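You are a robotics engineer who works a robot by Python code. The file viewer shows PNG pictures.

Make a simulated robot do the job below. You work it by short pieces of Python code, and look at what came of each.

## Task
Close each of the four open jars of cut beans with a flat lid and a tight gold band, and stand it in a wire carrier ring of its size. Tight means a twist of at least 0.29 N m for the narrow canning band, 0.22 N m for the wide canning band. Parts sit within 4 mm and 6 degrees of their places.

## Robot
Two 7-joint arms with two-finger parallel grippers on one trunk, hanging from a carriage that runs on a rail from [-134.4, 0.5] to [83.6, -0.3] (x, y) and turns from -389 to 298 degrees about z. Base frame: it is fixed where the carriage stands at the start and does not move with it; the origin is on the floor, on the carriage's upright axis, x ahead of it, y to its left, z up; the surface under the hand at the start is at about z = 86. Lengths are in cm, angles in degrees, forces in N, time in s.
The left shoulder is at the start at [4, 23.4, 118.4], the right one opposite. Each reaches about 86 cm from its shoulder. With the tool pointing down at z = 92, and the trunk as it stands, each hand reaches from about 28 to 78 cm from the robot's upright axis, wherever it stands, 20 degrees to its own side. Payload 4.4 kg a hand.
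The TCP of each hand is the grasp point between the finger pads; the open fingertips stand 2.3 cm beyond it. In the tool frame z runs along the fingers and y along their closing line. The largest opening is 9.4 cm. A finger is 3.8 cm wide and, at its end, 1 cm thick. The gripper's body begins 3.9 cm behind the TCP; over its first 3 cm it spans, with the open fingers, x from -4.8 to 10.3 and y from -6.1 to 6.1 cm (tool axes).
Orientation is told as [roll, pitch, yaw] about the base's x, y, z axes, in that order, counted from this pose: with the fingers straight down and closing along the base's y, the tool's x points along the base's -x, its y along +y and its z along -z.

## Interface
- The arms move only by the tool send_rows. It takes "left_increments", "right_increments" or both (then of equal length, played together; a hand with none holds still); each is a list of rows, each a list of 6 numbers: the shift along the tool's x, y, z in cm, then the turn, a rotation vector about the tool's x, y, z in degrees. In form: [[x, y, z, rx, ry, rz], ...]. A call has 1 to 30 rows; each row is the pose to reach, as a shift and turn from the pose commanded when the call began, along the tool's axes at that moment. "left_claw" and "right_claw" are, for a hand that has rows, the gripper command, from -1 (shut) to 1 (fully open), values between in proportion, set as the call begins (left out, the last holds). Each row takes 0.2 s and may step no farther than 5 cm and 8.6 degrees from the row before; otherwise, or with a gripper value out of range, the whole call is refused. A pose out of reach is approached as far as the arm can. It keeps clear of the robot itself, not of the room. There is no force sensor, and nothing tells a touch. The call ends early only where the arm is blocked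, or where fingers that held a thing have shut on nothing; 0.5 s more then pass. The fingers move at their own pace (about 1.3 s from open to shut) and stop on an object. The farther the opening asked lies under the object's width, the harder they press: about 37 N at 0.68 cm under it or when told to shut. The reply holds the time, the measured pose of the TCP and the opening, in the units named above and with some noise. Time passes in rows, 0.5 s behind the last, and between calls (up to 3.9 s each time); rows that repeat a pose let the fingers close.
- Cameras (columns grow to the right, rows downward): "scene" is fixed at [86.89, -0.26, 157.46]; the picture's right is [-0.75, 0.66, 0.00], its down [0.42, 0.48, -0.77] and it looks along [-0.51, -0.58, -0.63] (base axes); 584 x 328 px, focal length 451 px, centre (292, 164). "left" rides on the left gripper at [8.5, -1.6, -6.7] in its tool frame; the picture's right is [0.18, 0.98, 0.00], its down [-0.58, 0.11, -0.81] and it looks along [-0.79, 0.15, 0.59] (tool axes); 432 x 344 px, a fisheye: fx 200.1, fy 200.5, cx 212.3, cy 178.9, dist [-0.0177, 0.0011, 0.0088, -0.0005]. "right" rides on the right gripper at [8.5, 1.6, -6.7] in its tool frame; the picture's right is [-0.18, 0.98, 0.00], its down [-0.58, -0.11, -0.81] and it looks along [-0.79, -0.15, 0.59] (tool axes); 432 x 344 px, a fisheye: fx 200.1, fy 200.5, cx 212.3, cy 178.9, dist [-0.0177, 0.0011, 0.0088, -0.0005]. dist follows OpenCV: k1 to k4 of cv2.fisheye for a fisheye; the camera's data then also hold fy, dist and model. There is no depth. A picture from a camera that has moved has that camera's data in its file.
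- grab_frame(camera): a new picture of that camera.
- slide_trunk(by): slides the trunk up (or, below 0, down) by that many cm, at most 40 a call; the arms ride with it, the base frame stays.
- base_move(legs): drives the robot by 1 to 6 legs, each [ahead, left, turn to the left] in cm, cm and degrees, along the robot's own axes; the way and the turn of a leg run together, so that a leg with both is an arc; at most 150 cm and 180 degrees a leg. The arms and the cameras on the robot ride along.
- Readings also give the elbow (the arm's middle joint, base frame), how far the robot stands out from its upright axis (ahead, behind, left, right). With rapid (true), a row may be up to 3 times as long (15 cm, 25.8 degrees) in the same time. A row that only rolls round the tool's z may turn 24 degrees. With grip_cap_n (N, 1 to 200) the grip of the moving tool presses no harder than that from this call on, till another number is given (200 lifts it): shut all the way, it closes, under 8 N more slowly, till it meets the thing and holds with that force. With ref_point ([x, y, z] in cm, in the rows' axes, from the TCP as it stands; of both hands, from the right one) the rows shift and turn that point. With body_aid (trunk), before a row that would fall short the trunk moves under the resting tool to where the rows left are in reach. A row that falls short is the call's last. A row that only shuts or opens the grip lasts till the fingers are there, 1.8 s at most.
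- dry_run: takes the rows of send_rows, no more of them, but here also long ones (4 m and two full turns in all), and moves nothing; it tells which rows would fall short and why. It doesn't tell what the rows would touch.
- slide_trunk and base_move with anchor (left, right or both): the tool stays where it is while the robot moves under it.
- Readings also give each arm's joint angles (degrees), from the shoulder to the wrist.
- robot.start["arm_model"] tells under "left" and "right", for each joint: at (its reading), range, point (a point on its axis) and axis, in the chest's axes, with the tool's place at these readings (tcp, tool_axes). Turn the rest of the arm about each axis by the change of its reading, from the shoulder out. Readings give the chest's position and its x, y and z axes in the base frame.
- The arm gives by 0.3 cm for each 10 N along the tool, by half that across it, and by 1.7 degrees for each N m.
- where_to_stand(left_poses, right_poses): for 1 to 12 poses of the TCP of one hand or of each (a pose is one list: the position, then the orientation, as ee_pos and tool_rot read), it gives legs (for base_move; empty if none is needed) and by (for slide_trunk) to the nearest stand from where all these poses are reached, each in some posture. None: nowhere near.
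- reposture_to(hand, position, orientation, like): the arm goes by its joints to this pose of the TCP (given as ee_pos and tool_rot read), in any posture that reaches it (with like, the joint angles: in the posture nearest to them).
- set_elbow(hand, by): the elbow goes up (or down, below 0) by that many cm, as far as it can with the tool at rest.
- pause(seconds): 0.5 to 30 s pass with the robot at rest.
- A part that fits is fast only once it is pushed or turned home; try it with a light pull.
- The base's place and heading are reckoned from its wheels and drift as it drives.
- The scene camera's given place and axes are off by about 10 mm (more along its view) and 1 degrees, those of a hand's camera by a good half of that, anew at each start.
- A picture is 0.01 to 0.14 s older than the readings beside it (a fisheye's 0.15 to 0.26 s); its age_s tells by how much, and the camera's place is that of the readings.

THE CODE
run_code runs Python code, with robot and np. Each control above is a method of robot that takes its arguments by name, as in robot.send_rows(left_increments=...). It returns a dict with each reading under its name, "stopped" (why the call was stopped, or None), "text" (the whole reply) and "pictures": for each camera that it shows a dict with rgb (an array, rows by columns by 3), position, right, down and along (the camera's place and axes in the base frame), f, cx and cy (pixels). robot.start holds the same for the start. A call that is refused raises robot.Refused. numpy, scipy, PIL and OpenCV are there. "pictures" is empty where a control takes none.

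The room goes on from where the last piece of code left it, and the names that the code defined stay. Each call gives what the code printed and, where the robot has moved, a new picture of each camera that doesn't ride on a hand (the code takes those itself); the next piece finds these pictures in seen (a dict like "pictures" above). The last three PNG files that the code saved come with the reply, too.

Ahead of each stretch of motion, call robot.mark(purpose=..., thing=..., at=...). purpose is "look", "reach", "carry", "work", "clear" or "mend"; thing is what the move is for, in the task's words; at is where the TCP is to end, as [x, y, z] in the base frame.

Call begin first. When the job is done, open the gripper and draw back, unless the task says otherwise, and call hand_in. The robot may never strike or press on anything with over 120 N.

Request:
begin()

```text
The code runs in /workdir/runs/start0.
t: 0.0
left_ee_pos: [52.08, -7.17, 117.56]
left_tool_rot: [-0.1, 0.0, 0.1]
left_gripper_width: 9.39
left_joint angles: [90.8, 0.0, -64.3, 76.2, 84.3, -115.2, 75.2]
left_elbow: [41.4, 20.51, 120.24]
right_ee_pos: [39.0, -48.2, 115.96]
right_tool_rot: [0.0, 0.0, 0.1]
right_gripper_width: 9.39
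right_joint angles: [71.5, 81.3, -45.8, 110.7, 96.9, -115.2, 29.8]
right_elbow: [12.32, -60.24, 117.97]
trunk travel left (down, up): [-40.1, 36.9]
robot x, y, heading: [0.07, 0.09, 0.0]
stands out: [56.8, 9.4, 30.2, 67.3]
chest position: [0.01, -0.02, 118.45]
chest axes: [[1.0, 0.0, 0.0], [0.0, 1.0, 0.0], [0.0, 0.0, 1.0]]
at 0 s; pictures: scene
```

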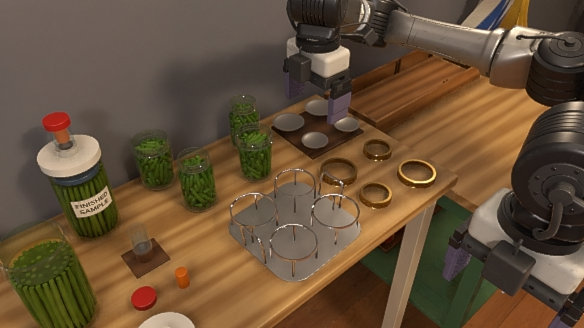

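```python
from PIL import Image
import cv2, json
print(robot.start.keys())
for k,v in robot.start.items():
    if k!='pictures': print(k, v)
def save(p,name,s=2):
    im=Image.fromarray(p['rgb']); im=im.resize((im.width*s,im.height*s),Image.LANCZOS); im.save(name)
P={}
for c in ['scene','left','right']:
    r=robot.grab_frame(camera=c)
    p=r['pictures'][c]; P[c]=p
    print({k:v for k,v in p.items() if k!='rgb'})
    save(p,c+'.png',3)
print(r['text'])
```

```text
dict_keys(['stopped', 'text', 't', 'left_ee_pos', 'left_tool_rot', 'left_gripper_width', 'left_joint angles', 'left_elbow', 'right_ee_pos', 'right_tool_rot', 'right_gripper_width', 'right_joint angles', 'right_elbow', 'trunk travel left (down, up)', 'robot x, y, heading', 'stands out', 'chest position', 'chest axes', 'pictures', 'arm_model'])
stopped None
text t: 0.0
left_ee_pos: [52.08, -7.17, 117.56]
left_tool_rot: [-0.1, 0.0, 0.1]
left_gripper_width: 9.39
left_joint angles: [90.8, 0.0, -64.3, 76.2, 84.3, -115.2, 75.2]
left_elbow: [41.4, 20.51, 120.24]
right_ee_pos: [39.0, -48.2, 115.96]
right_tool_rot: [0.0, 0.0, 0.1]
right_gripper_width: 9.39
right_joint angles: [71.5, 81.3, -45.8, 110.7, 96.9, -115.2, 29.8]
right_elbow: [12.32, -60.24, 117.97]
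trunk travel left (down, up): [-40.1, 36.9]
robot x, y, heading: [0.07, 0.09, 0.0]
stands out: [56.8, 9.4, 30.2, 67.3]
chest position: [0.01, -0.02, 118.45]
chest axes: [[1.0, 0.0, 0.0], [0.0, 1.0, 0.0], [0.0, 0.0, 1.0]]
t 0.0
left_ee_pos [52.08, -7.17, 117.56]
left_tool_rot [-0.1, 0.0, 0.1]
left_gripper_width 9.39
left_joint angles [90.8, 0.0, -64.3, 76.2, 84.3, -115.2, 75.2]
left_elbow [41.4, 20.51, 120.24]
right_ee_pos [39.0, -48.2, 115.96]
right_tool_rot [0.0, 0.0, 0.1]
right_gripper_width 9.39
right_joint angles [71.5, 81.3, -45.8, 110.7, 96.9, -115.2, 29.8]
right_elbow [12.32, -60.24, 117.97]
trunk travel left (down, up) [-40.1, 36.9]
robot x, y, heading [0.07, 0.09, 0.0]
stands out [56.8, 9.4, 30.2, 67.3]
chest position [0.01, -0.02, 118.45]
chest axes [[1.0, 0.0, 0.0], [0.0, 1.0, 0.0], [0.0, 0.0, 1.0]]
arm_model {'left': {'at': [90.79, -0.03, -64.27, 76.22, 84.31, -115.17, 75.23], 'range': [[-66.0, 170.0], [-23.0, 147.0], [-147.0, 147.0], [2.0, 144.0], [-164.0, 164.0], [-115.0, 115.0], [-172.0, 172.0]], 'point': [[4.0, 16.14, 0.0], [4.0, 23.44, 0.0], [15.23, 23.43, 0.16], [41.43, 20.6, 1.88], [46.88, 12.16, 6.02], [52.02, -7.21, 15.42], [52.02, -7.21, 9.92]], 'axis': [[0.0, -1.0, 0.0], [-0.0138, 0.0, 0.9999], [-0.9999, 0.0005, -0.0138], [0.0122, -0.4341, -0.9008], [-0.2319, 0.8751, -0.4248], [-0.9666, -0.2561, 0.0002], [0.0003, -0.0004, 1.0]], 'slides': [False, False, False, False, False, False, False], 'tcp': [52.01, -7.21, -0.78], 'tool_axes': [[-1.0, -0.0013, 0.0003], [-0.0013, 1.0, 0.0004], [-0.0003, 0.0004, -1.0]]}, 'right': {'at': [71.53, 81.33, -45.85, 110.7, 96.92, -115.17, 29.79], 'range': [[-66.0, 170.0], [-23.0, 147.0], [-147.0, 147.0], [2.0, 144.0], [-164.0, 164.0], [-115.0, 115.0], [-172.0, 172.0]], 'point': [[4.0, -16.14, 0.0], [4.0, -23.43, 0.0], [5.61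, -34.54, -0.53], [12.15, -60.12, -0.42], [21.73, -58.2, 4.35], [39.11, -48.23, 13.75], [39.11, -48.23, 8.25]], 'axis': [[0.0, -1.0, 0.0], [-0.3167, 0.0, -0.9485], [0.1429, -0.9886, -0.0477], [-0.4259, -0.105, 0.8986], [0.7852, 0.4506, 0.4248], [0.4975, -0.8674, 0.0005], [-0.0002, -0.0007, -1.0]], 'slides': [False, False, False, False, False, False, False], 'tcp': [39.11, -48.24, -2.45], 'tool_axes': [[-1.0, -0.0009, 0.0002], [-0.0009, 1.0, -0.0007], [-0.0002, -0.0007, -1.0]]}}
{'position': array([ 86.89,  -0.26, 157.46]), 'right': array([-0.7546,  0.6562,  0.    ]), 'down': array([ 0.4164,  0.4788, -0.7728]), 'along': array([-0.5072, -0.5832, -0.6346]), 'f': 450.6, 'cx': 292.0, 'cy': 164.0, 'age_s': 0.099}
{'position': array([ 43.48,  -8.87, 124.29]), 'right': array([-1.870e-01,  9.824e-01,  2.000e-04]), 'down': array([0.5812, 0.1105, 0.8062]), 'along': array([ 0.792 ,  0.1509, -0.5917]), 'f': 200.1, 'cx': 212.3, 'cy': 178.9, 'fy': 200.5, 'dist': array([-0.0177,  0.0011,  0.0088, -0.0005]), 'model': 'fisheye', 'age_s': 0.19}
{'position': array([ 30.53, -46.55, 122.61]), 'right': array([ 0.1832,  0.9831, -0.0022]), 'down': array([ 0.5819, -0.1066,  0.8062]), 'along': array([ 0.7924, -0.149 , -0.5916]), 'f': 200.1, 'cx': 212.3, 'cy': 178.9, 'fy': 200.5, 'dist': array([-0.0177,  0.0011,  0.0088, -0.0005]), 'model': 'fisheye', 'age_s': 0.249}
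taken
at 0 s; pictures: scene.png, left.png, right.png
```

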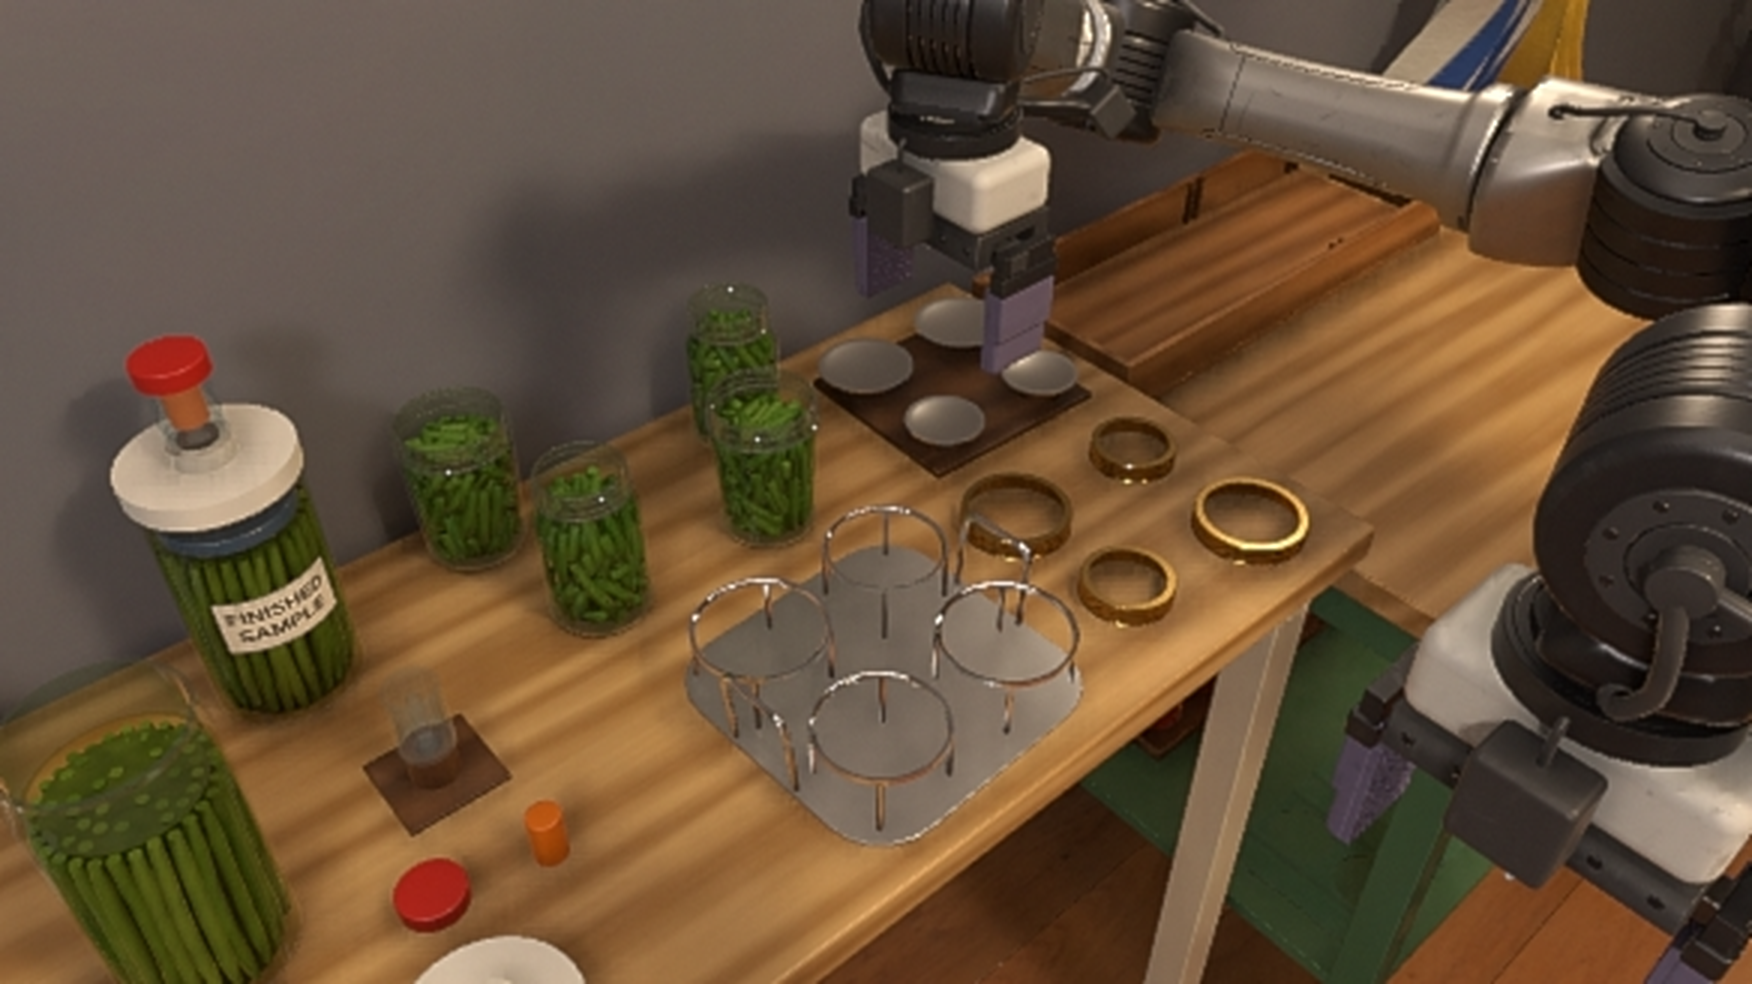

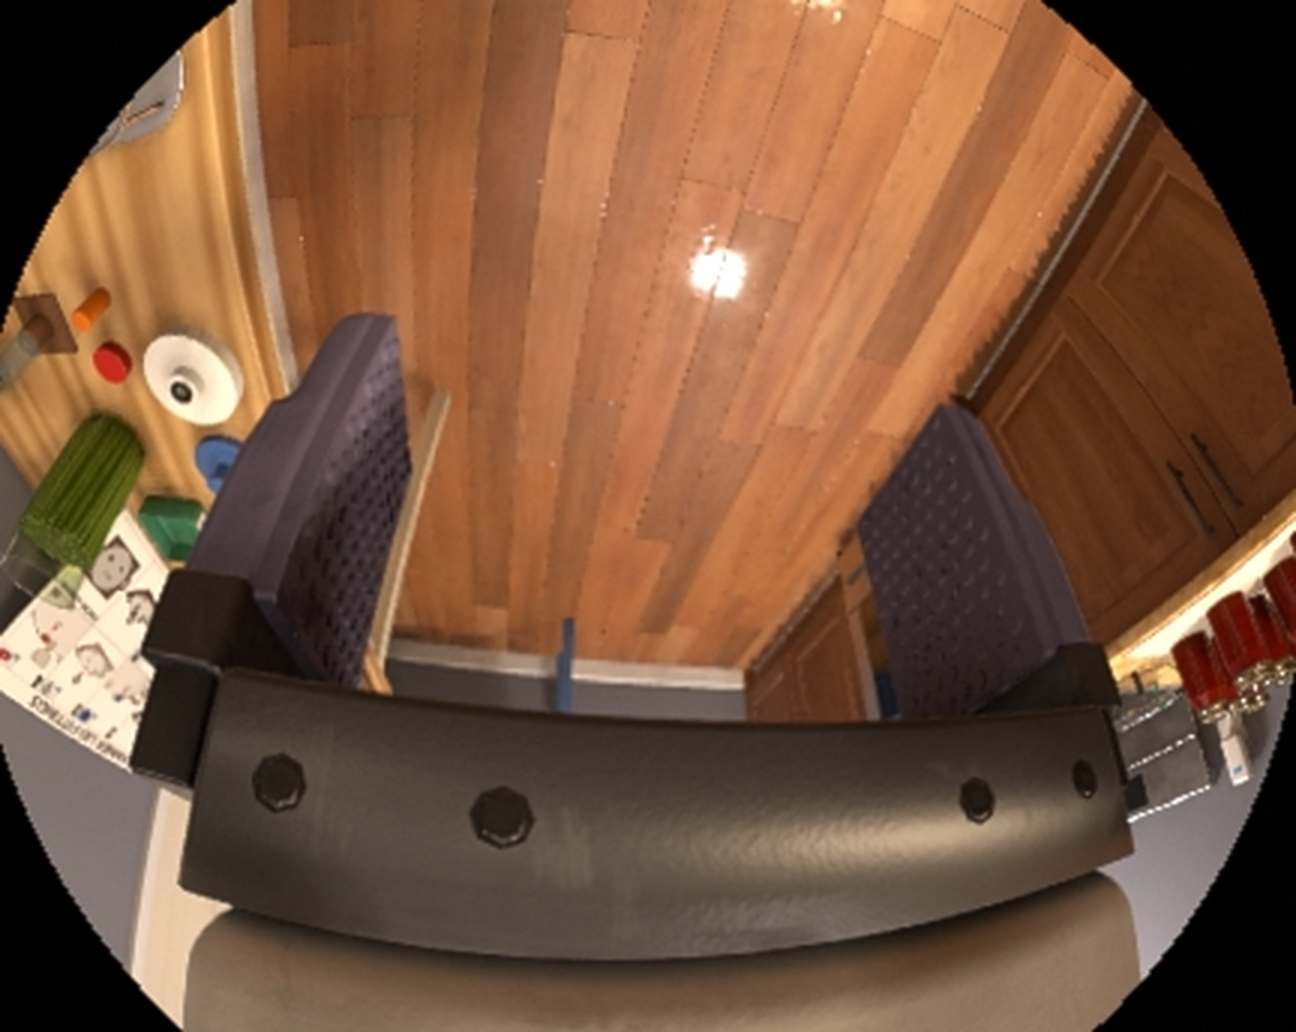

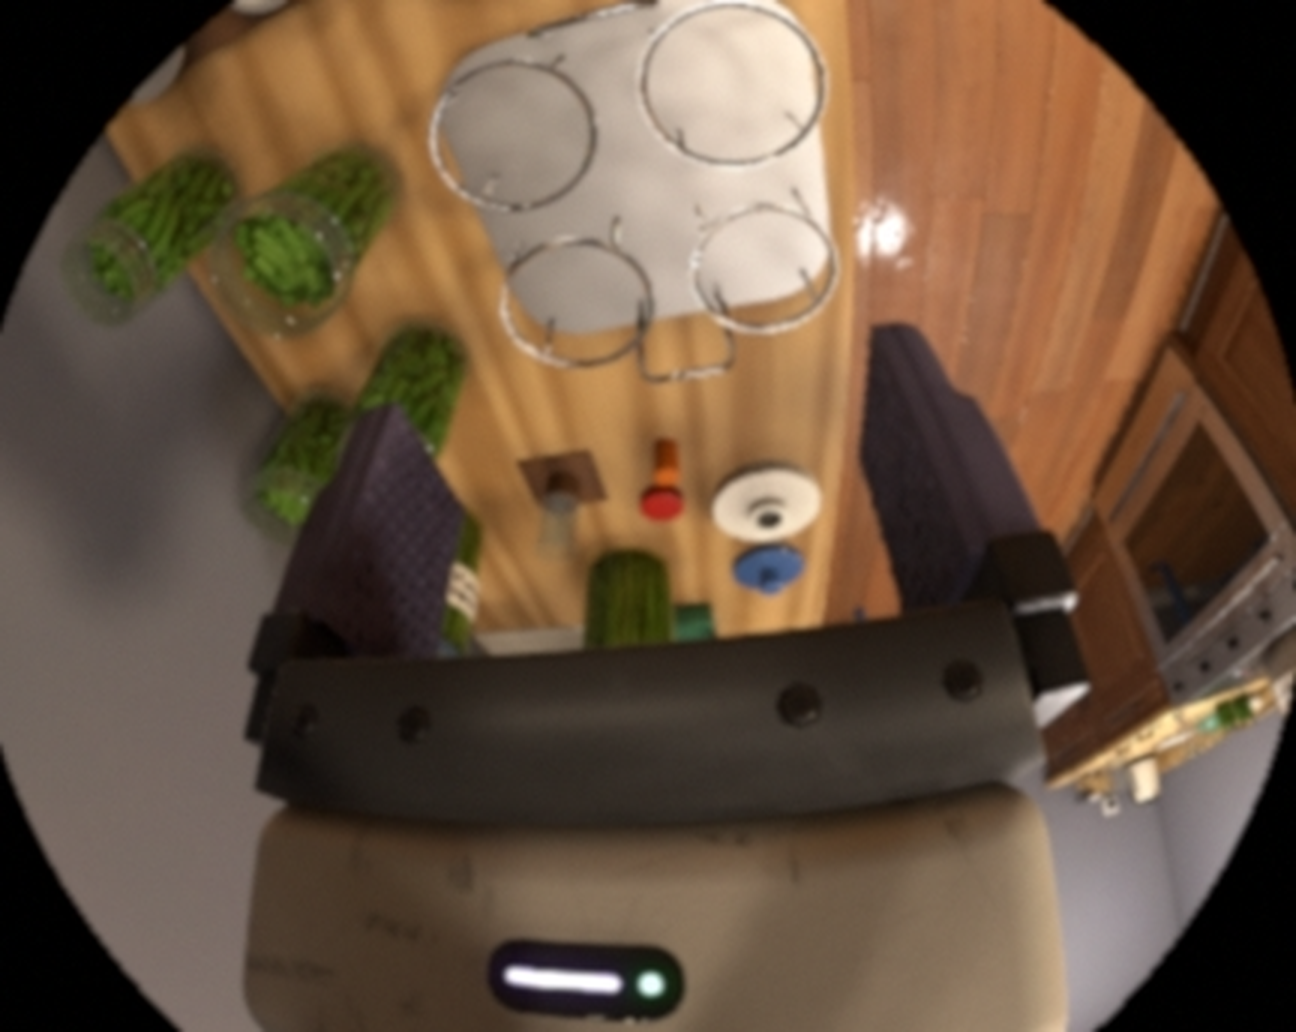

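```python
def avg(cam,n=8):
    ims=[];ps=[]
    for i in range(n):
        r=robot.grab_frame(camera=cam); p=r['pictures'][cam]; ims.append(p['rgb'].astype(float)); ps.append(p)
    q=dict(p); q['f64']=np.mean(ims,0); q['rgb']=np.clip(q['f64']+.5,0,255).astype(np.uint8)
    for k in ['position','right','down','along']: q[k]=np.mean([x[k] for x in ps],0)
    return q
def crop(p,box,name,s=8,grid=True,gamma=1.0):
    from PIL import ImageDraw
    x0,y0,x1,y1=box
    a=p['rgb'][y0:y1,x0:x1]
    if gamma!=1: a=(255*(a/255.)**gamma).astype(np.uint8)
    im=Image.fromarray(a).resize(((x1-x0)*s,(y1-y0)*s),Image.BICUBIC)
    if grid:
        d=ImageDraw.Draw(im)
        for x in range((x0//10+1)*10,x1,10):
            X=(x-x0+.5)*s; d.line([(X,0),(X,8)],fill=(255,255,0)); d.text((X+2,8),str(x),fill=(255,255,0))
        for y in range((y0//10+1)*10,y1,10):
            Y=(y-y0+.5)*s; d.line([(0,Y),(8,Y)],fill=(255,255,0)); d.text((10,Y-4),str(y),fill=(255,255,0))
    im.save(name); return im
def ray(p,u,v):
    if p.get('model')=='fisheye':
        x=(u-p['cx'])/p['f']; y=(v-p['cy'])/p['fy']; td=np.hypot(x,y); k=p['dist']; t=td
        for i in range(20):
            t-= (t*(1+k[0]*t**2+k[1]*t**4+k[2]*t**6+k[3]*t**8)-td)/(1+3*k[0]*t**2+5*k[1]*t**4+7*k[2]*t**6+9*k[3]*t**8)
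        s=np.sin(t)/max(td,1e-9); d=np.array([x*s,y*s,np.cos(t)])
    else:
        d=np.array([(u-p['cx'])/p['f'],(v-p['cy'])/p['f'],1.])
    d=d[0]*p['right']+d[1]*p['down']+d[2]*p['along']
    return d/np.linalg.norm(d)
def hit(p,u,v,z):
    d=ray(p,u,v); return p['position']+d*(z-p['position'][2])/d[2]
def proj(p,X):
    X=np.atleast_2d(X)-p['position']
    x=X@p['right'];y=X@p['down'];z=X@p['along']
    if p.get('model')=='fisheye':
        r=np.hypot(x,y); t=np.arctan2(r,z); k=p['dist']; td=t*(1+k[0]*t**2+k[1]*t**4+k[2]*t**6+k[3]*t**8)
        s=td/np.maximum(r,1e-9); return np.c_[p['cx']+p['f']*x*s,p['cy']+p['fy']*y*s]
    return np.c_[p['cx']+p['f']*x/z,p['cy']+p['f']*y/z]
S0=avg('scene',12); R0=avg('right',8); L0=avg('left',6)
crop(S0,(260,85,450,220),'a.png',8)
crop(S0,(120,85,290,220),'b.png',8)
crop(S0,(215,155,375,290),'c.png',8)
print(robot.grab_frame(camera='scene')['text'])
for n,(u,v) in dict(corner=(1370/3,530/3),edge=(830/3,960/3),back=(950/3,285/3),back2=(350/3,565/3),b1=(1131/3,455/3),b2=(1015/3,520/3),b3=(1126/3,590/3),b4=(1249/3,525/3),j1=(475/3,535/3),j2=(598/3,598/3),j3=(767/3,515/3),car=(885/3,690/3),board=(950/3,390/3)).items(): print(n,hit(S0,u,v,86).round(1))
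```

```text
taken
corner [  2.9 -36.2  86. ]
edge [ 60.2 -35.1  86. ]
back [  2.1 -86.2  86. ]
back2 [ 66.7 -86.1  86. ]
b1 [  9.9 -55.3  86. ]
b2 [ 23.6 -55.8  86. ]
b3 [ 23.1 -44.5  86. ]
b4 [  9.8 -43.   86. ]
j1 [ 57.6 -82.9  86. ]
j2 [ 54.1 -70.2  86. ]
j3 [ 38.4 -69.5  86. ]
car [ 43.8 -48.9  86. ]
board [ 15.  -72.6  86. ]
at 0 s; pictures: a.png, b.png, c.png
```

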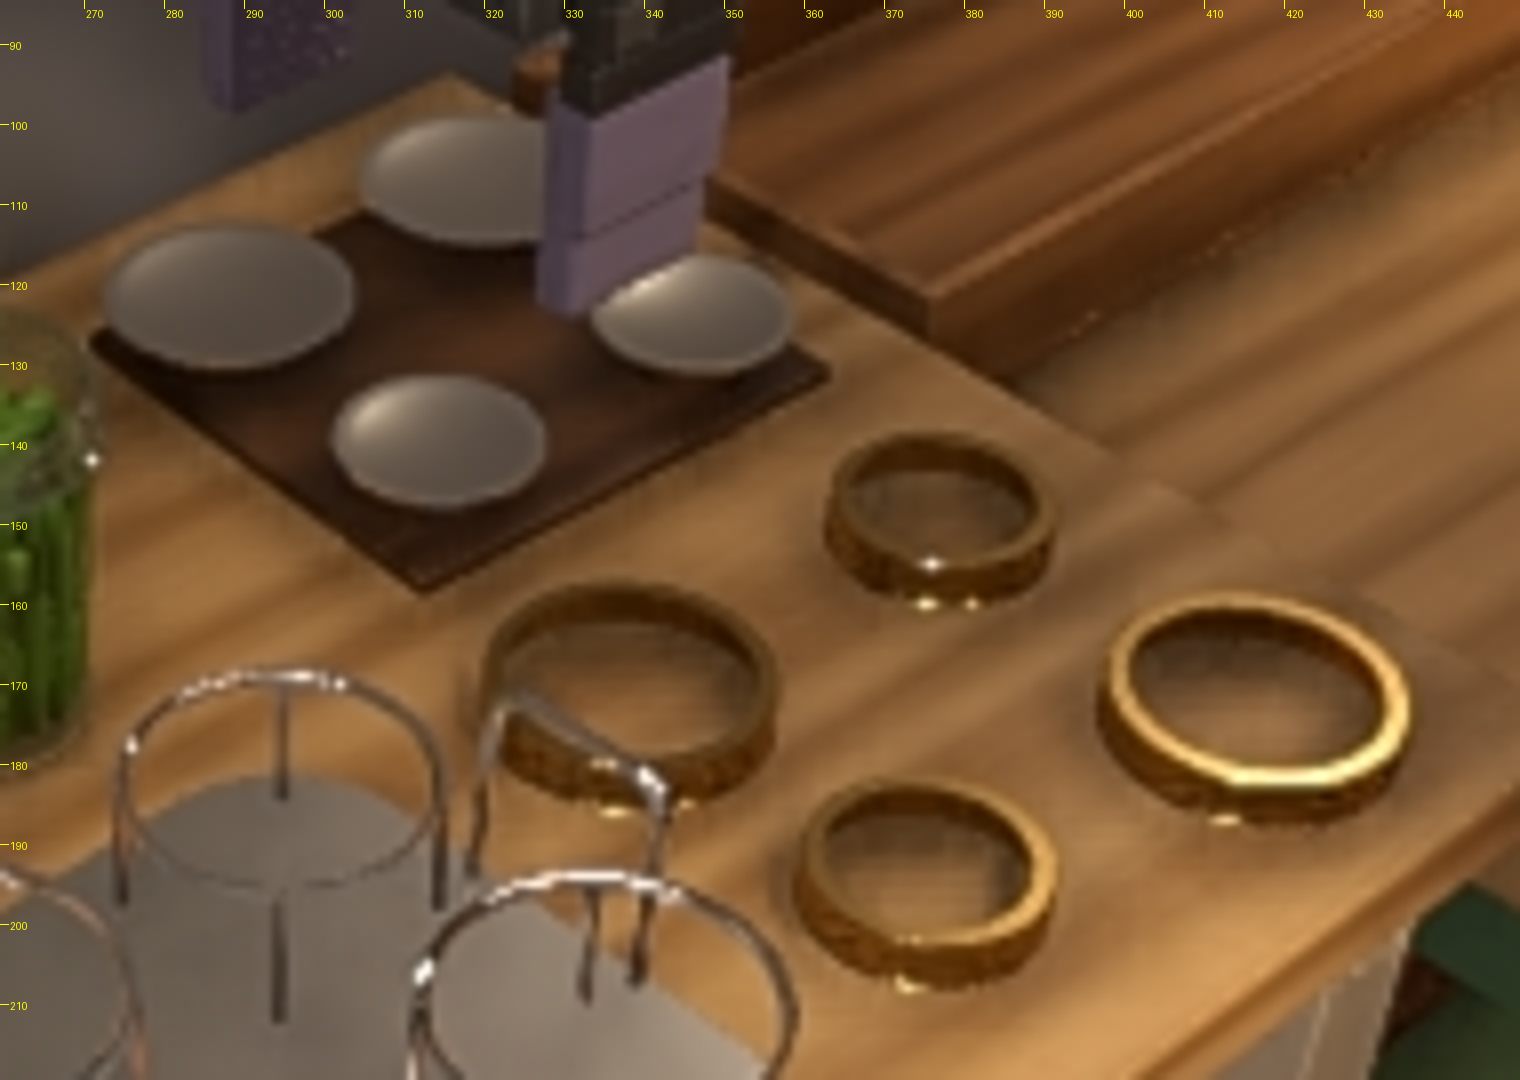

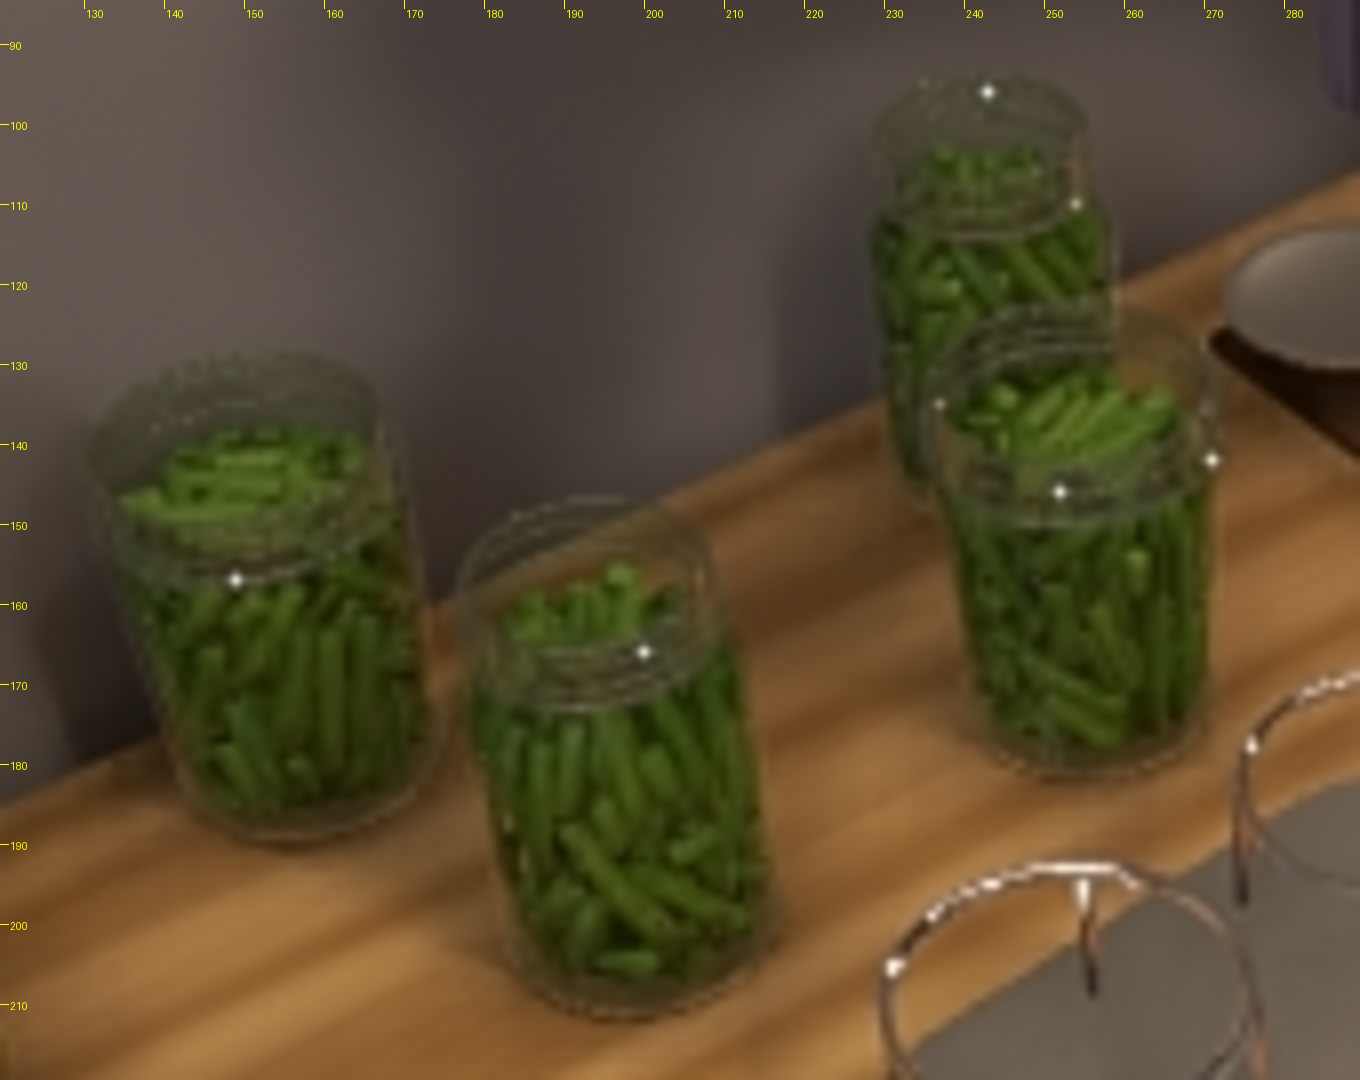

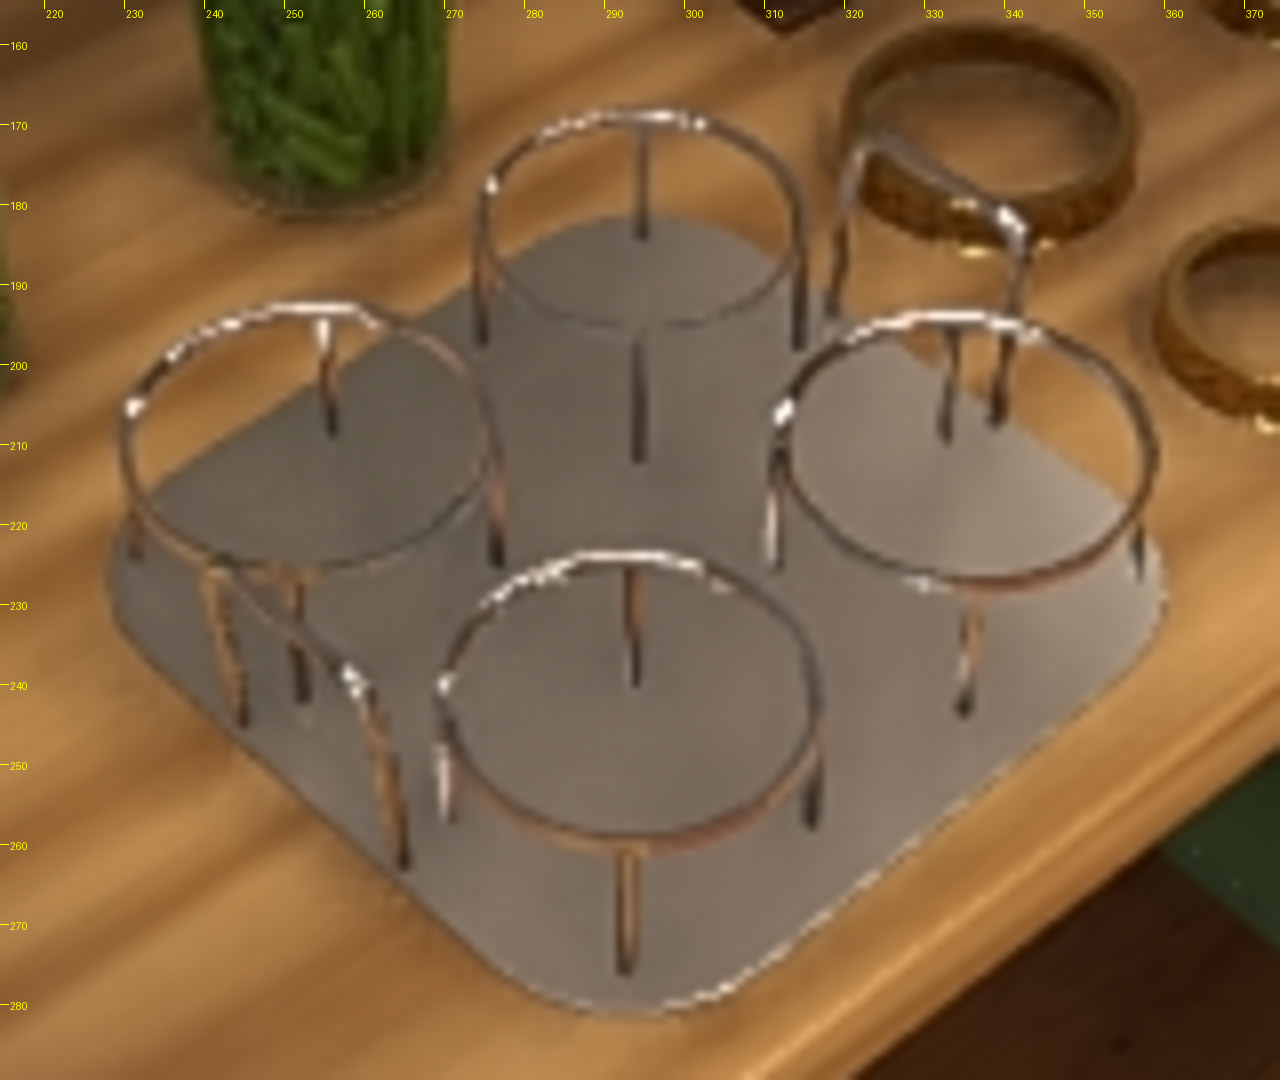

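```python
crop(R0,(10,0,180,190),'a.png',7)
crop(R0,(130,0,300,140),'b.png',8)
crop(S0,(270,0,420,135),'c.png',8,gamma=.7)
print(proj(S0,R0['position']),proj(S0,L0['position']),proj(S0,np.array([39,-48.2,115.96])))
```

```text
[[362.48428903  55.55227011]] [[546.00104678 196.19025884]] [[318.83248448 101.93628081]]
at 0 s; pictures: a.png, b.png, c.png
```

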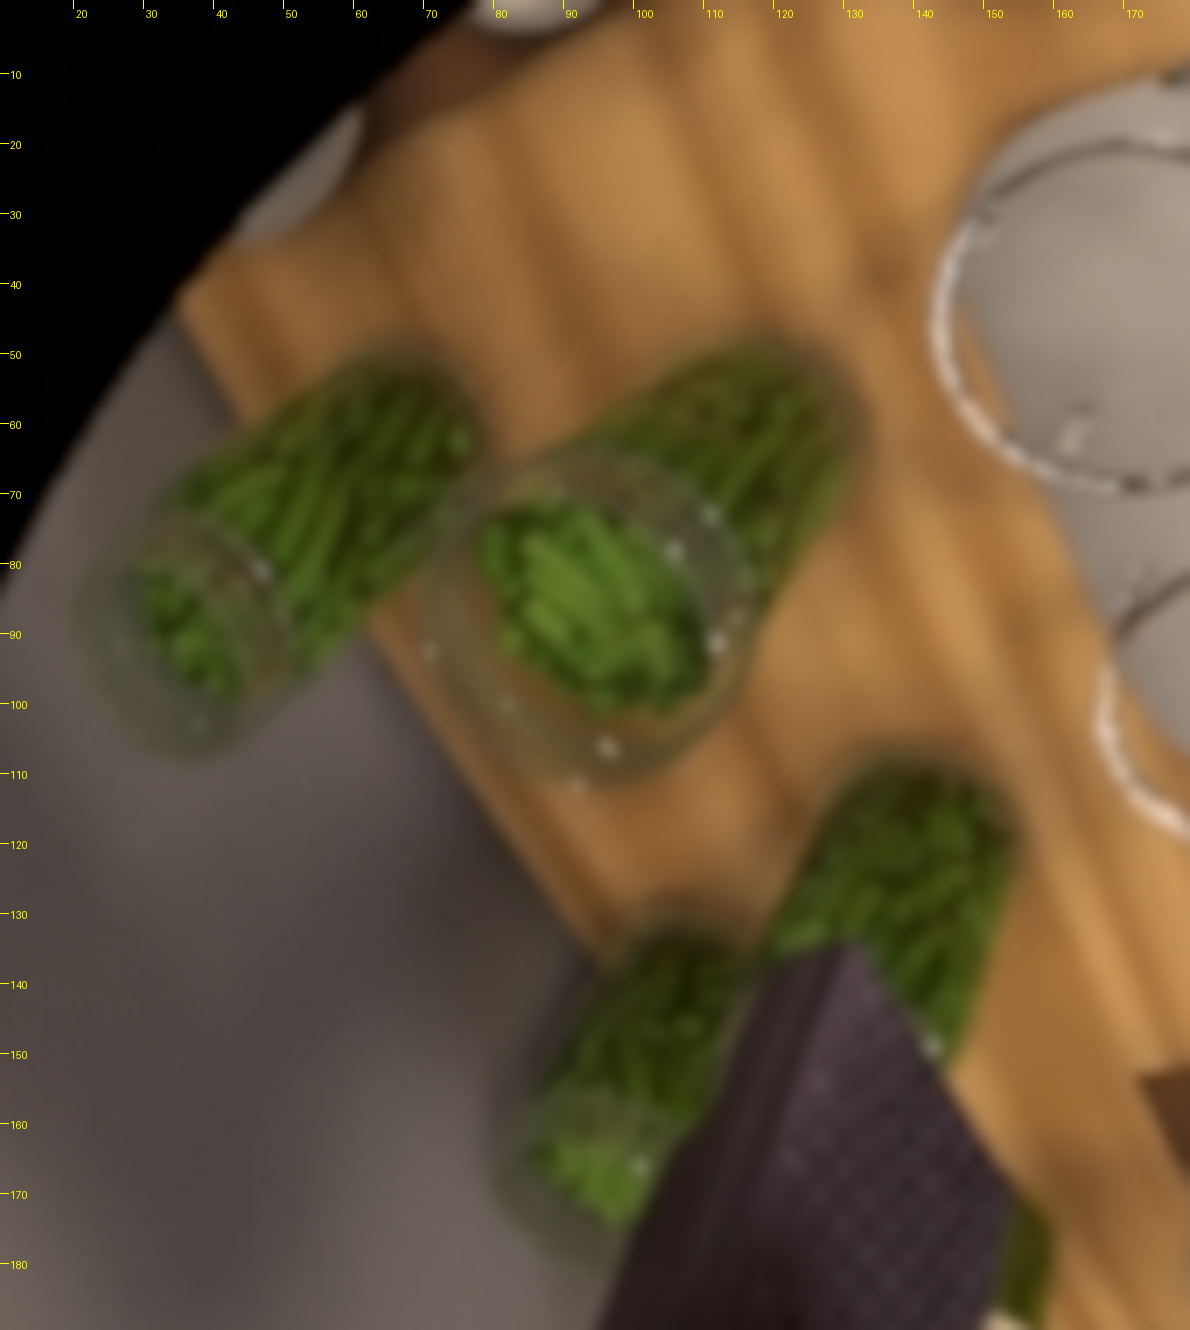

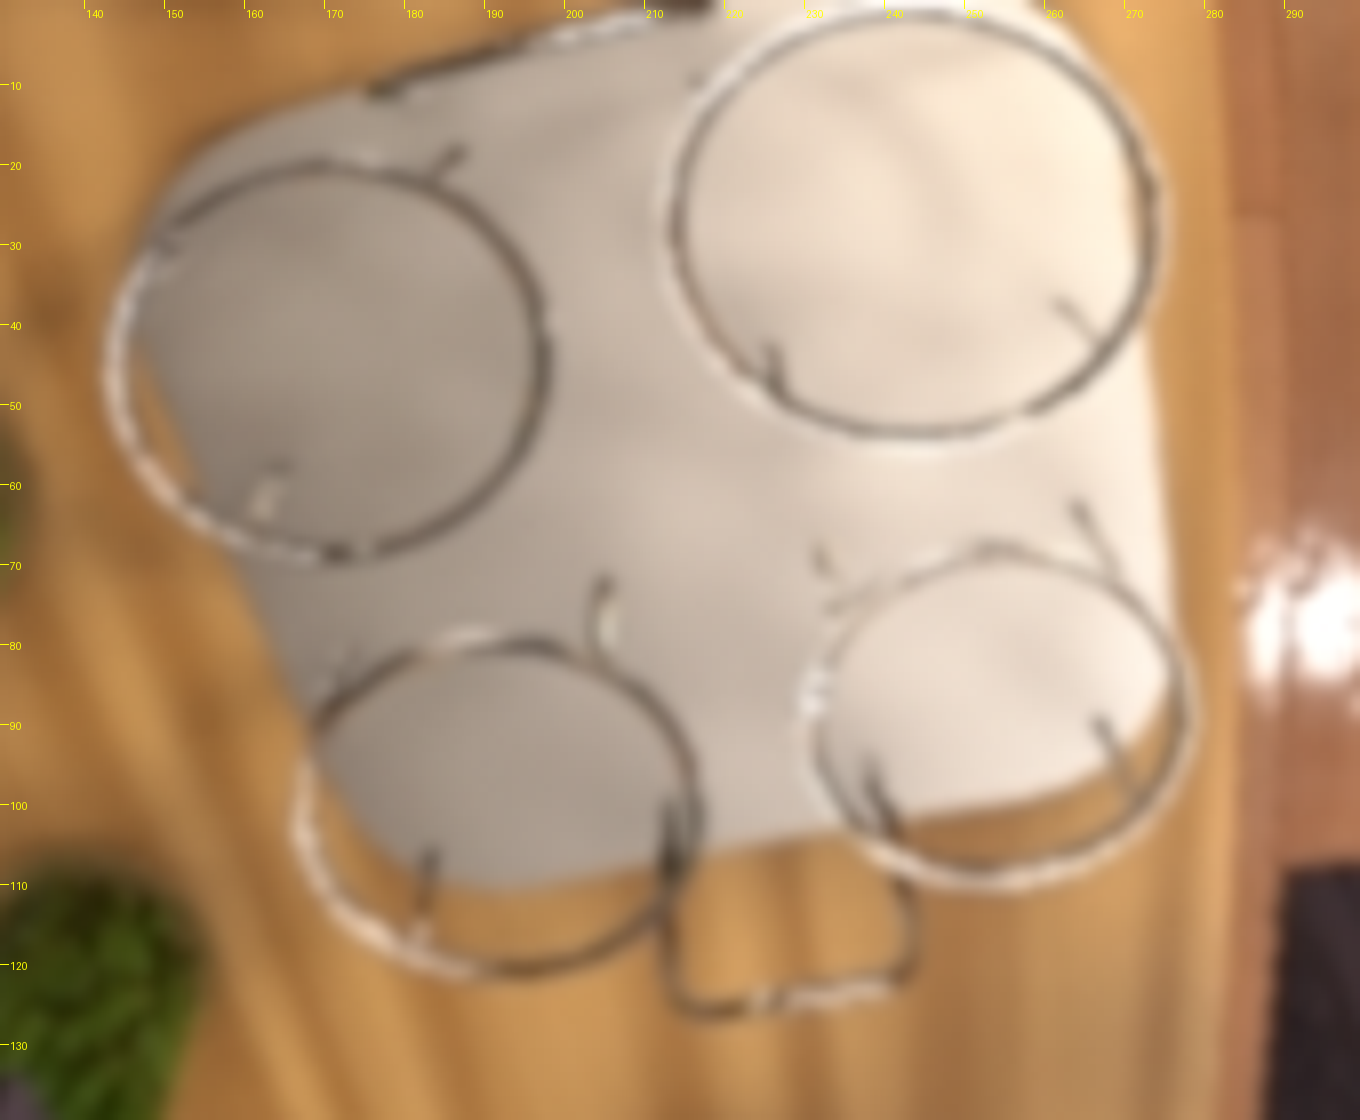

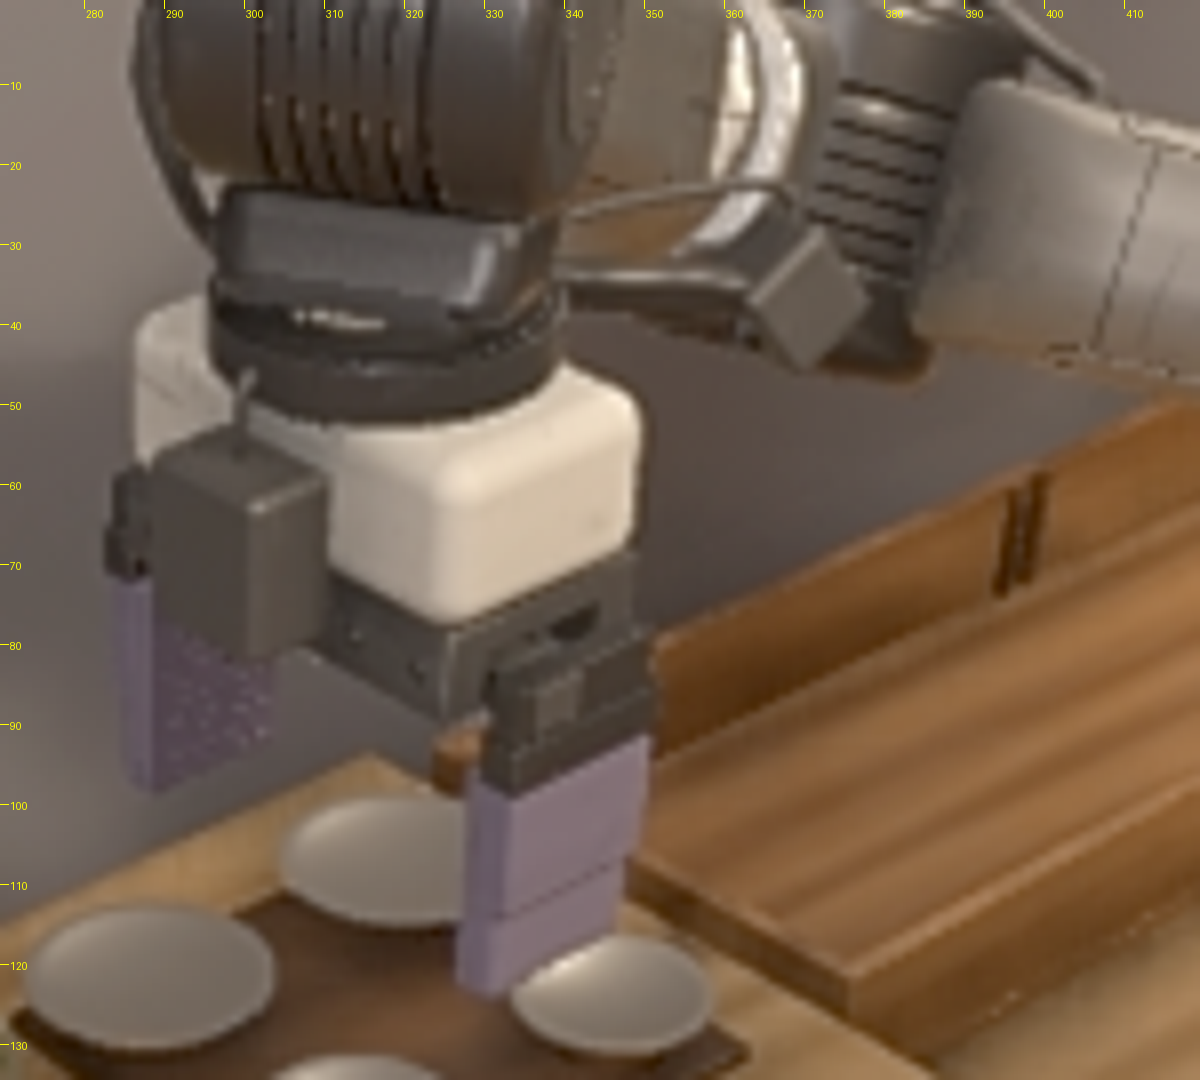

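```python
from scipy.optimize import least_squares
from scipy.spatial.transform import Rotation as Rot
def cp(box,s,pts): return np.array([[box[0]+x/s-.5,box[1]+y/s-.5] for x,y in pts])
def adj(p,e):
    q=dict(p); M=np.c_[p['right'],p['down'],p['along']]
    U,_,Vt=np.linalg.svd(M); M=U@Vt
    M2=M@Rot.from_rotvec(np.radians(e[3:])).as_matrix()
    q['position']=p['position']+M@e[:3]; q['right'],q['down'],q['along']=M2.T; return q
TH=np.linspace(0,2*np.pi,181)
def circ(c,r,th=TH): return np.c_[c[0]+r*np.cos(th),c[1]+r*np.sin(th),np.full(len(th),c[2])]
def pdist(poly,pts):
    a=poly[:-1];b=poly[1:];d=b-a;L=(d**2).sum(1)+1e-12
    w=pts[:,None]-a[None]; t=np.clip((w*d).sum(2)/L,0,1); e=w-t[...,None]*d; D=np.hypot(e[...,0],e[...,1]); i=D.argmin(1); k=np.arange(len(pts))
    cen=poly[:-1].mean(0); sg=np.sign((e[k,i]*(pts-cen)).sum(1)); return D[k,i]*sg
def cres(p,c,r,pts): return pdist(proj(p,circ(c,r)),pts)
Sc=lambda pts:cp((215,155),8,pts); Sa=lambda pts:cp((260,85),8,pts); Sb=lambda pts:cp((120,85),8,pts)
Ra=lambda pts:cp((10,0),7,pts); Rb=lambda pts:cp((130,0),8,pts)
ringS={'A':Sc([(640,116),(550,132),(492,185),(484,235),(550,308),(640,326),(730,310),(800,225),(770,160),(700,123)]),
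'B':Sc([(320,307),(230,323),(172,356),(135,406),(126,460),(180,545),(300,572),(420,540),(490,430),(440,348)]),
'C':Sc([(960,316),(860,334),(785,410),(800,500),(920,583),(1050,577),(1130,520),(1153,455),(1110,372),(1025,328)]),
'D':Sc([(630,555),(540,573),(490,602),(445,685),(480,790),(630,845),(760,805),(818,705),(780,615),(690,565)])}
ringR={'A':Rb([(320,166),(200,208),(135,285),(115,370),(165,490),(250,542),(340,554),(450,520),(520,445),(542,360),(510,255),(430,186)]),
'C':Rb([(920,13),(790,45),(705,130),(677,230),(715,335),(800,408),(920,433),(1040,407),(1120,325),(1150,220),(1115,112),(1030,38)]),
'B':Rb([(520,645),(400,660),(330,715),(302,820),(345,915),(440,967),(540,970),(640,925),(695,820),(660,712)]),
'D':Rb([(995,549),(900,584),(815,695),(825,780),(900,857),(990,876),(1100,845),(1165,782),(1182,710),(1150,620),(1080,568)])}
footS={'A':Sc([(642,238),(482,345),(639,462),(799,348)]),'B':Sc([(333,436),(135,558),(303,702),(497,565)]),'C':Sc([(946,442),(773,570),(963,715),(1139,577)]),'D':Sc([(636,686),(449,822),(626,973),(812,828)])}
# feet order: (-x,-y),(+x,-y),(+x,+y),(-x,+y)
footR={('A',1):Rb([(281,465)]),('A',3):Rb([(460,152)]),('C',0):Rb([(697,78)]),('C',1):Rb([(771,345)]),('C',2):Rb([(1058,298)]),('B',3):Rb([(605,580)]),('B',1):Rb([(432,852)]),('D',0):Rb([(819,548)]),('D',3):Rb([(1077,505)]),('D',2):Rb([(1099,718)])}
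jarS={'1':Sb([(88,455),(130,392),(200,358),(280,350),(350,378),(381,430),(340,495),(230,535),(130,522)]),
'2':Sb([(458,590),(490,530),(590,496),(680,520),(714,570),(680,628),(580,658),(490,640)]),
'3':Sb([(930,400),(970,335),(1080,303),(1170,325),(1212,380),(1170,445),(1060,470),(970,450)]),
'4':Sb([(870,145),(900,98),(985,74),(1060,92),(1088,135),(1050,185),(970,203),(900,187)])}
jarR={'3':Ra([(418,610),(440,700),(500,765),(590,790),(680,752),(722,660),(680,545),(590,480),(500,480),(440,530)]),
'4':Ra([(76,610),(90,690),(135,742),(195,757),(238,725),(232,650),(180,580),(110,560)])}
baseS={'1':Sb([(185,775),(225,828),(290,843),(370,820),(430,755)]),'2':Sb([(500,930),(545,998),(630,1020),(715,997),(770,930)]),'3':Sb([(972,710),(1020,765),(1095,780),(1170,755),(1208,705)])}
baseR={'3':Ra([(690,360),(770,332),(835,360),(868,420),(855,490)]),'4':Ra([(345,360),(410,340),(465,375),(490,440)]),'2':Ra([(840,780),(915,750),(985,775),(1022,845)]),'1':Ra([(630,940),(690,912),(745,935)])}
def unpack(x):
    d={'eS':x[:6],'eR':x[6:12],'zt':x[12],'zr':x[13],'zf':x[14]}
    for i,k in enumerate('ABCD'): d[k]=x[15+3*i:18+3*i]
    d['ang']=x[27]
    for i,k in enumerate('1234'): d[k]=x[28+2*i:30+2*i]
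    d['W']=x[36:39]; d['N']=x[39:42]
    return d
def res(x):
    d=unpack(x); S=adj(S0,d['eS']); R=adj(R0,d['eR']); o=[d['eS']/np.array([.7,.7,1.2,.7,.7,.7]),d['eR']/.4,[(d['zt']-86)/.4,(d['zf']-d['zt']-.3)/.1]]
    for k in 'ABCD':
        c=[*d[k][:2],d['zr']]; o+=[cres(S,c,d[k][2],ringS[k])/.4,cres(R,c,d[k][2],ringR[k])/.4]
        F=circ([*d[k][:2],d['zf']],d[k][2],np.radians(d['ang']+np.array([225,315,45,135])))
        o.append((proj(S,F)-footS[k]).ravel()/.6)
        for j in range(4):
            if (k,j) in footR: o.append((proj(R,F[j])-footR[k,j]).ravel()/.7)
    for k in '1234':
        h,rt,rb=d['W'] if k in '13' else d['N']
        o.append(cres(S,[*d[k],d['zt']+h],rt,jarS[k])/.8); o.append(cres(S,[*d[k],d['zt']+.3],rb,baseS[k])/.8); o.append(cres(R,[*d[k],d['zt']+.3],rb,baseR[k])/1.2)
        if k in jarR: o.append(cres(R,[*d[k],d['zt']+h],rt,jarR[k])/1.2)
    # fingertips of the right hand in the scene
    T=np.array([39.05,-48.22,116-2.3])
    o.append((proj(S,np.array([T+[1.9,-4.7,0],T+[1.9,5.7,0],T+[1.9,4.7,0]]))-cp((270,0),8,[(155,795),(500,1000),(458,980)])).ravel()/1.0)
    return np.concatenate(o)
x0=np.r_[np.zeros(12),86,90,86.3,38,-55,4.5,50,-55,4.5,38,-43,4.5,50,-43,4.5,0,57,-80,54,-68,38,-68,32,-80,12,4,3.4,12,3.3,3.6]
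s=least_squares(res,x0); d=unpack(s.x); print(np.sqrt(np.mean(s.fun**2)))
for k,v in d.items(): print(k,np.round(v,2))
S=adj(S0,d['eS']); zt=d['zt']
def fit1(p,pts,z):
    X=np.array([hit(p,u,v,z) for u,v in pts])[:,:2]; A=np.c_[2*X,np.ones(len(X))]; w=np.linalg.lstsq(A,(X**2).sum(1),rcond=None)[0]; return np.r_[w[:2],np.sqrt(w[2]+w[0]**2+w[1]**2)]
lidS={'W1':Sa([(104,300),(150,242),(230,224),(320,245),(355,295),(310,350),(220,369),(135,345)]),'W2':Sa([(359,182),(400,132),(480,115),(530,120),(400,228),(480,246),(530,242)]),
'N1':Sa([(331,440),(370,388),(440,373),(515,393),(547,440),(510,490),(440,508),(365,488)]),'N2':Sa([(591,315),(630,266),(695,253),(760,272),(793,318),(760,364),(700,376),(625,357)])}
bandS={'N1':Sa([(828,500),(865,448),(935,431),(1015,455),(1054,515),(1015,567),(945,578),(865,555)]),'W1':Sa([(481,680),(530,605),(625,580),(730,610),(779,685),(730,755),(640,777)]),
'N2':Sa([(798,860),(840,795),(915,778),(1010,803),(1058,875),(1015,940),(935,953),(840,925)]),'W2':Sa([(1104,675),(1150,610),(1235,592),(1350,625),(1410,710),(1370,772),(1280,789),(1160,755)])}
for k in lidS: print('lid',k,fit1(S,lidS[k],zt+2.5).round(2))
for k in bandS: print('band',k,fit1(S,bandS[k],zt+1.6).round(2))
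for n,(u,v) in dict(corner=(1370/3,530/3),edge=(830/3,960/3),back=(950/3,285/3),back2=(350/3,565/3),sample=(285/3,660/3),glass=(436/3,772/3),orange=(550/3,853/3),red=(432/3,900/3),white=(500/3,1000/3),big=(200/3,940/3)).items(): print(n,hit(S,u,v,zt).round(1))
print([hit(S,*q,zt+.5).round(1) for q in Sa([(90,335),(422,588),(832,370)])])
```

```text
Traceback (most recent call last):
  File "code4", line 62, in <module>
    s=least_squares(res,x0); d=unpack(s.x); print(np.sqrt(np.mean(s.fun**2)))
  File "code4", line 55, in res
    o.append(cres(S,[*d[k],d['zt']+h],rt,jarS[k])/.8); o.append(cres(S,[*d[k],d['zt']+.3],rb,baseS[k])/.8); o.append(cres(R,[*d[k],d['zt']+.3],rb,baseR[k])/1.2)
                                                                                             ~~~~~^^^
KeyError: '4'
at 0 s; pictures: none, as the robot has not moved
```

```python
baseS['4']=np.zeros((0,2))
s=least_squares(res,x0); d=unpack(s.x); print(np.sqrt(np.mean(s.fun**2)))
for k,v in d.items(): print(k,np.round(v,2))
S=adj(S0,d['eS']); zt=d['zt']; D0=d
def fit1(p,pts,z):
    X=np.array([hit(p,u,v,z) for u,v in pts])[:,:2]; A=np.c_[2*X,np.ones(len(X))]; w=np.linalg.lstsq(A,(X**2).sum(1),rcond=None)[0]; return np.r_[w[:2],np.sqrt(w[2]+w[0]**2+w[1]**2)]
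lidS={'W1':Sa([(104,300),(150,242),(230,224),(320,245),(355,295),(310,350),(220,369),(135,345)]),'W2':Sa([(359,182),(400,132),(480,115),(530,120),(400,228),(480,246),(530,242)]),
'N1':Sa([(331,440),(370,388),(440,373),(515,393),(547,440),(510,490),(440,508),(365,488)]),'N2':Sa([(591,315),(630,266),(695,253),(760,272),(793,318),(760,364),(700,376),(625,357)])}
bandS={'N1':Sa([(828,500),(865,448),(935,431),(1015,455),(1054,515),(1015,567),(945,578),(865,555)]),'W1':Sa([(481,680),(530,605),(625,580),(730,610),(779,685),(730,755),(640,777)]),
'N2':Sa([(798,860),(840,795),(915,778),(1010,803),(1058,875),(1015,940),(935,953),(840,925)]),'W2':Sa([(1104,675),(1150,610),(1235,592),(1350,625),(1410,710),(1370,772),(1280,789),(1160,755)])}
for k in lidS: print('lid',k,fit1(S,lidS[k],zt+2.5).round(2))
for k in bandS: print('band',k,fit1(S,bandS[k],zt+1.6).round(2))
for n,(u,v) in dict(corner=(1370/3,530/3),edge=(830/3,960/3),back=(950/3,285/3),back2=(350/3,565/3),sample=(285/3,660/3),glass=(436/3,772/3),orange=(550/3,853/3),red=(432/3,900/3),white=(500/3,1000/3),big=(200/3,940/3)).items(): print(n,hit(S,u,v,zt).round(1))
print([hit(S,*q,zt+.5).round(1) for q in Sa([(90,335),(422,588),(832,370)])])
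```

```text
0.7512135070725389
eS [ 0.45  0.37  1.71 -0.46  0.06 -0.  ]
eR [-0.37  0.63 -0.06 -0.26  0.19  0.79]
zt 85.82
zr 90.94
zf 86.17
A [ 38.05 -54.75   4.31]
B [ 49.73 -54.16   4.65]
C [ 37.47 -42.97   4.58]
D [ 49.2  -42.41   4.34]
ang 2.82
1 [ 57.81 -80.18]
2 [ 54.13 -68.14]
3 [ 39.02 -67.41]
4 [ 33.95 -78.73]
W [11.77  4.02  3.56]
N [12.42  3.23  3.74]
lid W1 [ 21.63 -75.95   4.18]
lid W2 [ 10.45 -75.56   4.2 ]
lid N1 [ 21.87 -65.6    3.46]
lid N2 [ 10.86 -65.13   3.43]
band N1 [ 11.54 -53.74   3.63]
band W1 [ 24.73 -54.3    4.38]
band N2 [ 24.27 -43.27   3.56]
band W2 [ 11.33 -41.89   4.41]
corner [  4.3 -35.3  85.8]
edge [ 60.  -34.4  85.8]
back [  3.9 -83.6  85.8]
back2 [ 66.4 -84.   85.8]
sample [ 74.1 -77.7  85.8]
glass [ 70.7 -61.6  85.8]
orange [ 68.4 -51.3  85.8]
red [ 75.4 -53.   85.8]
white [ 75.5 -44.6  85.8]
big [ 86.8 -59.4  85.8]
[array([ 24.8, -79.4,  86.3]), array([ 25.6, -62.3,  86.3]), array([  7.5, -61.7,  86.3])]
at 0 s; pictures: none, as the robot has not moved
```

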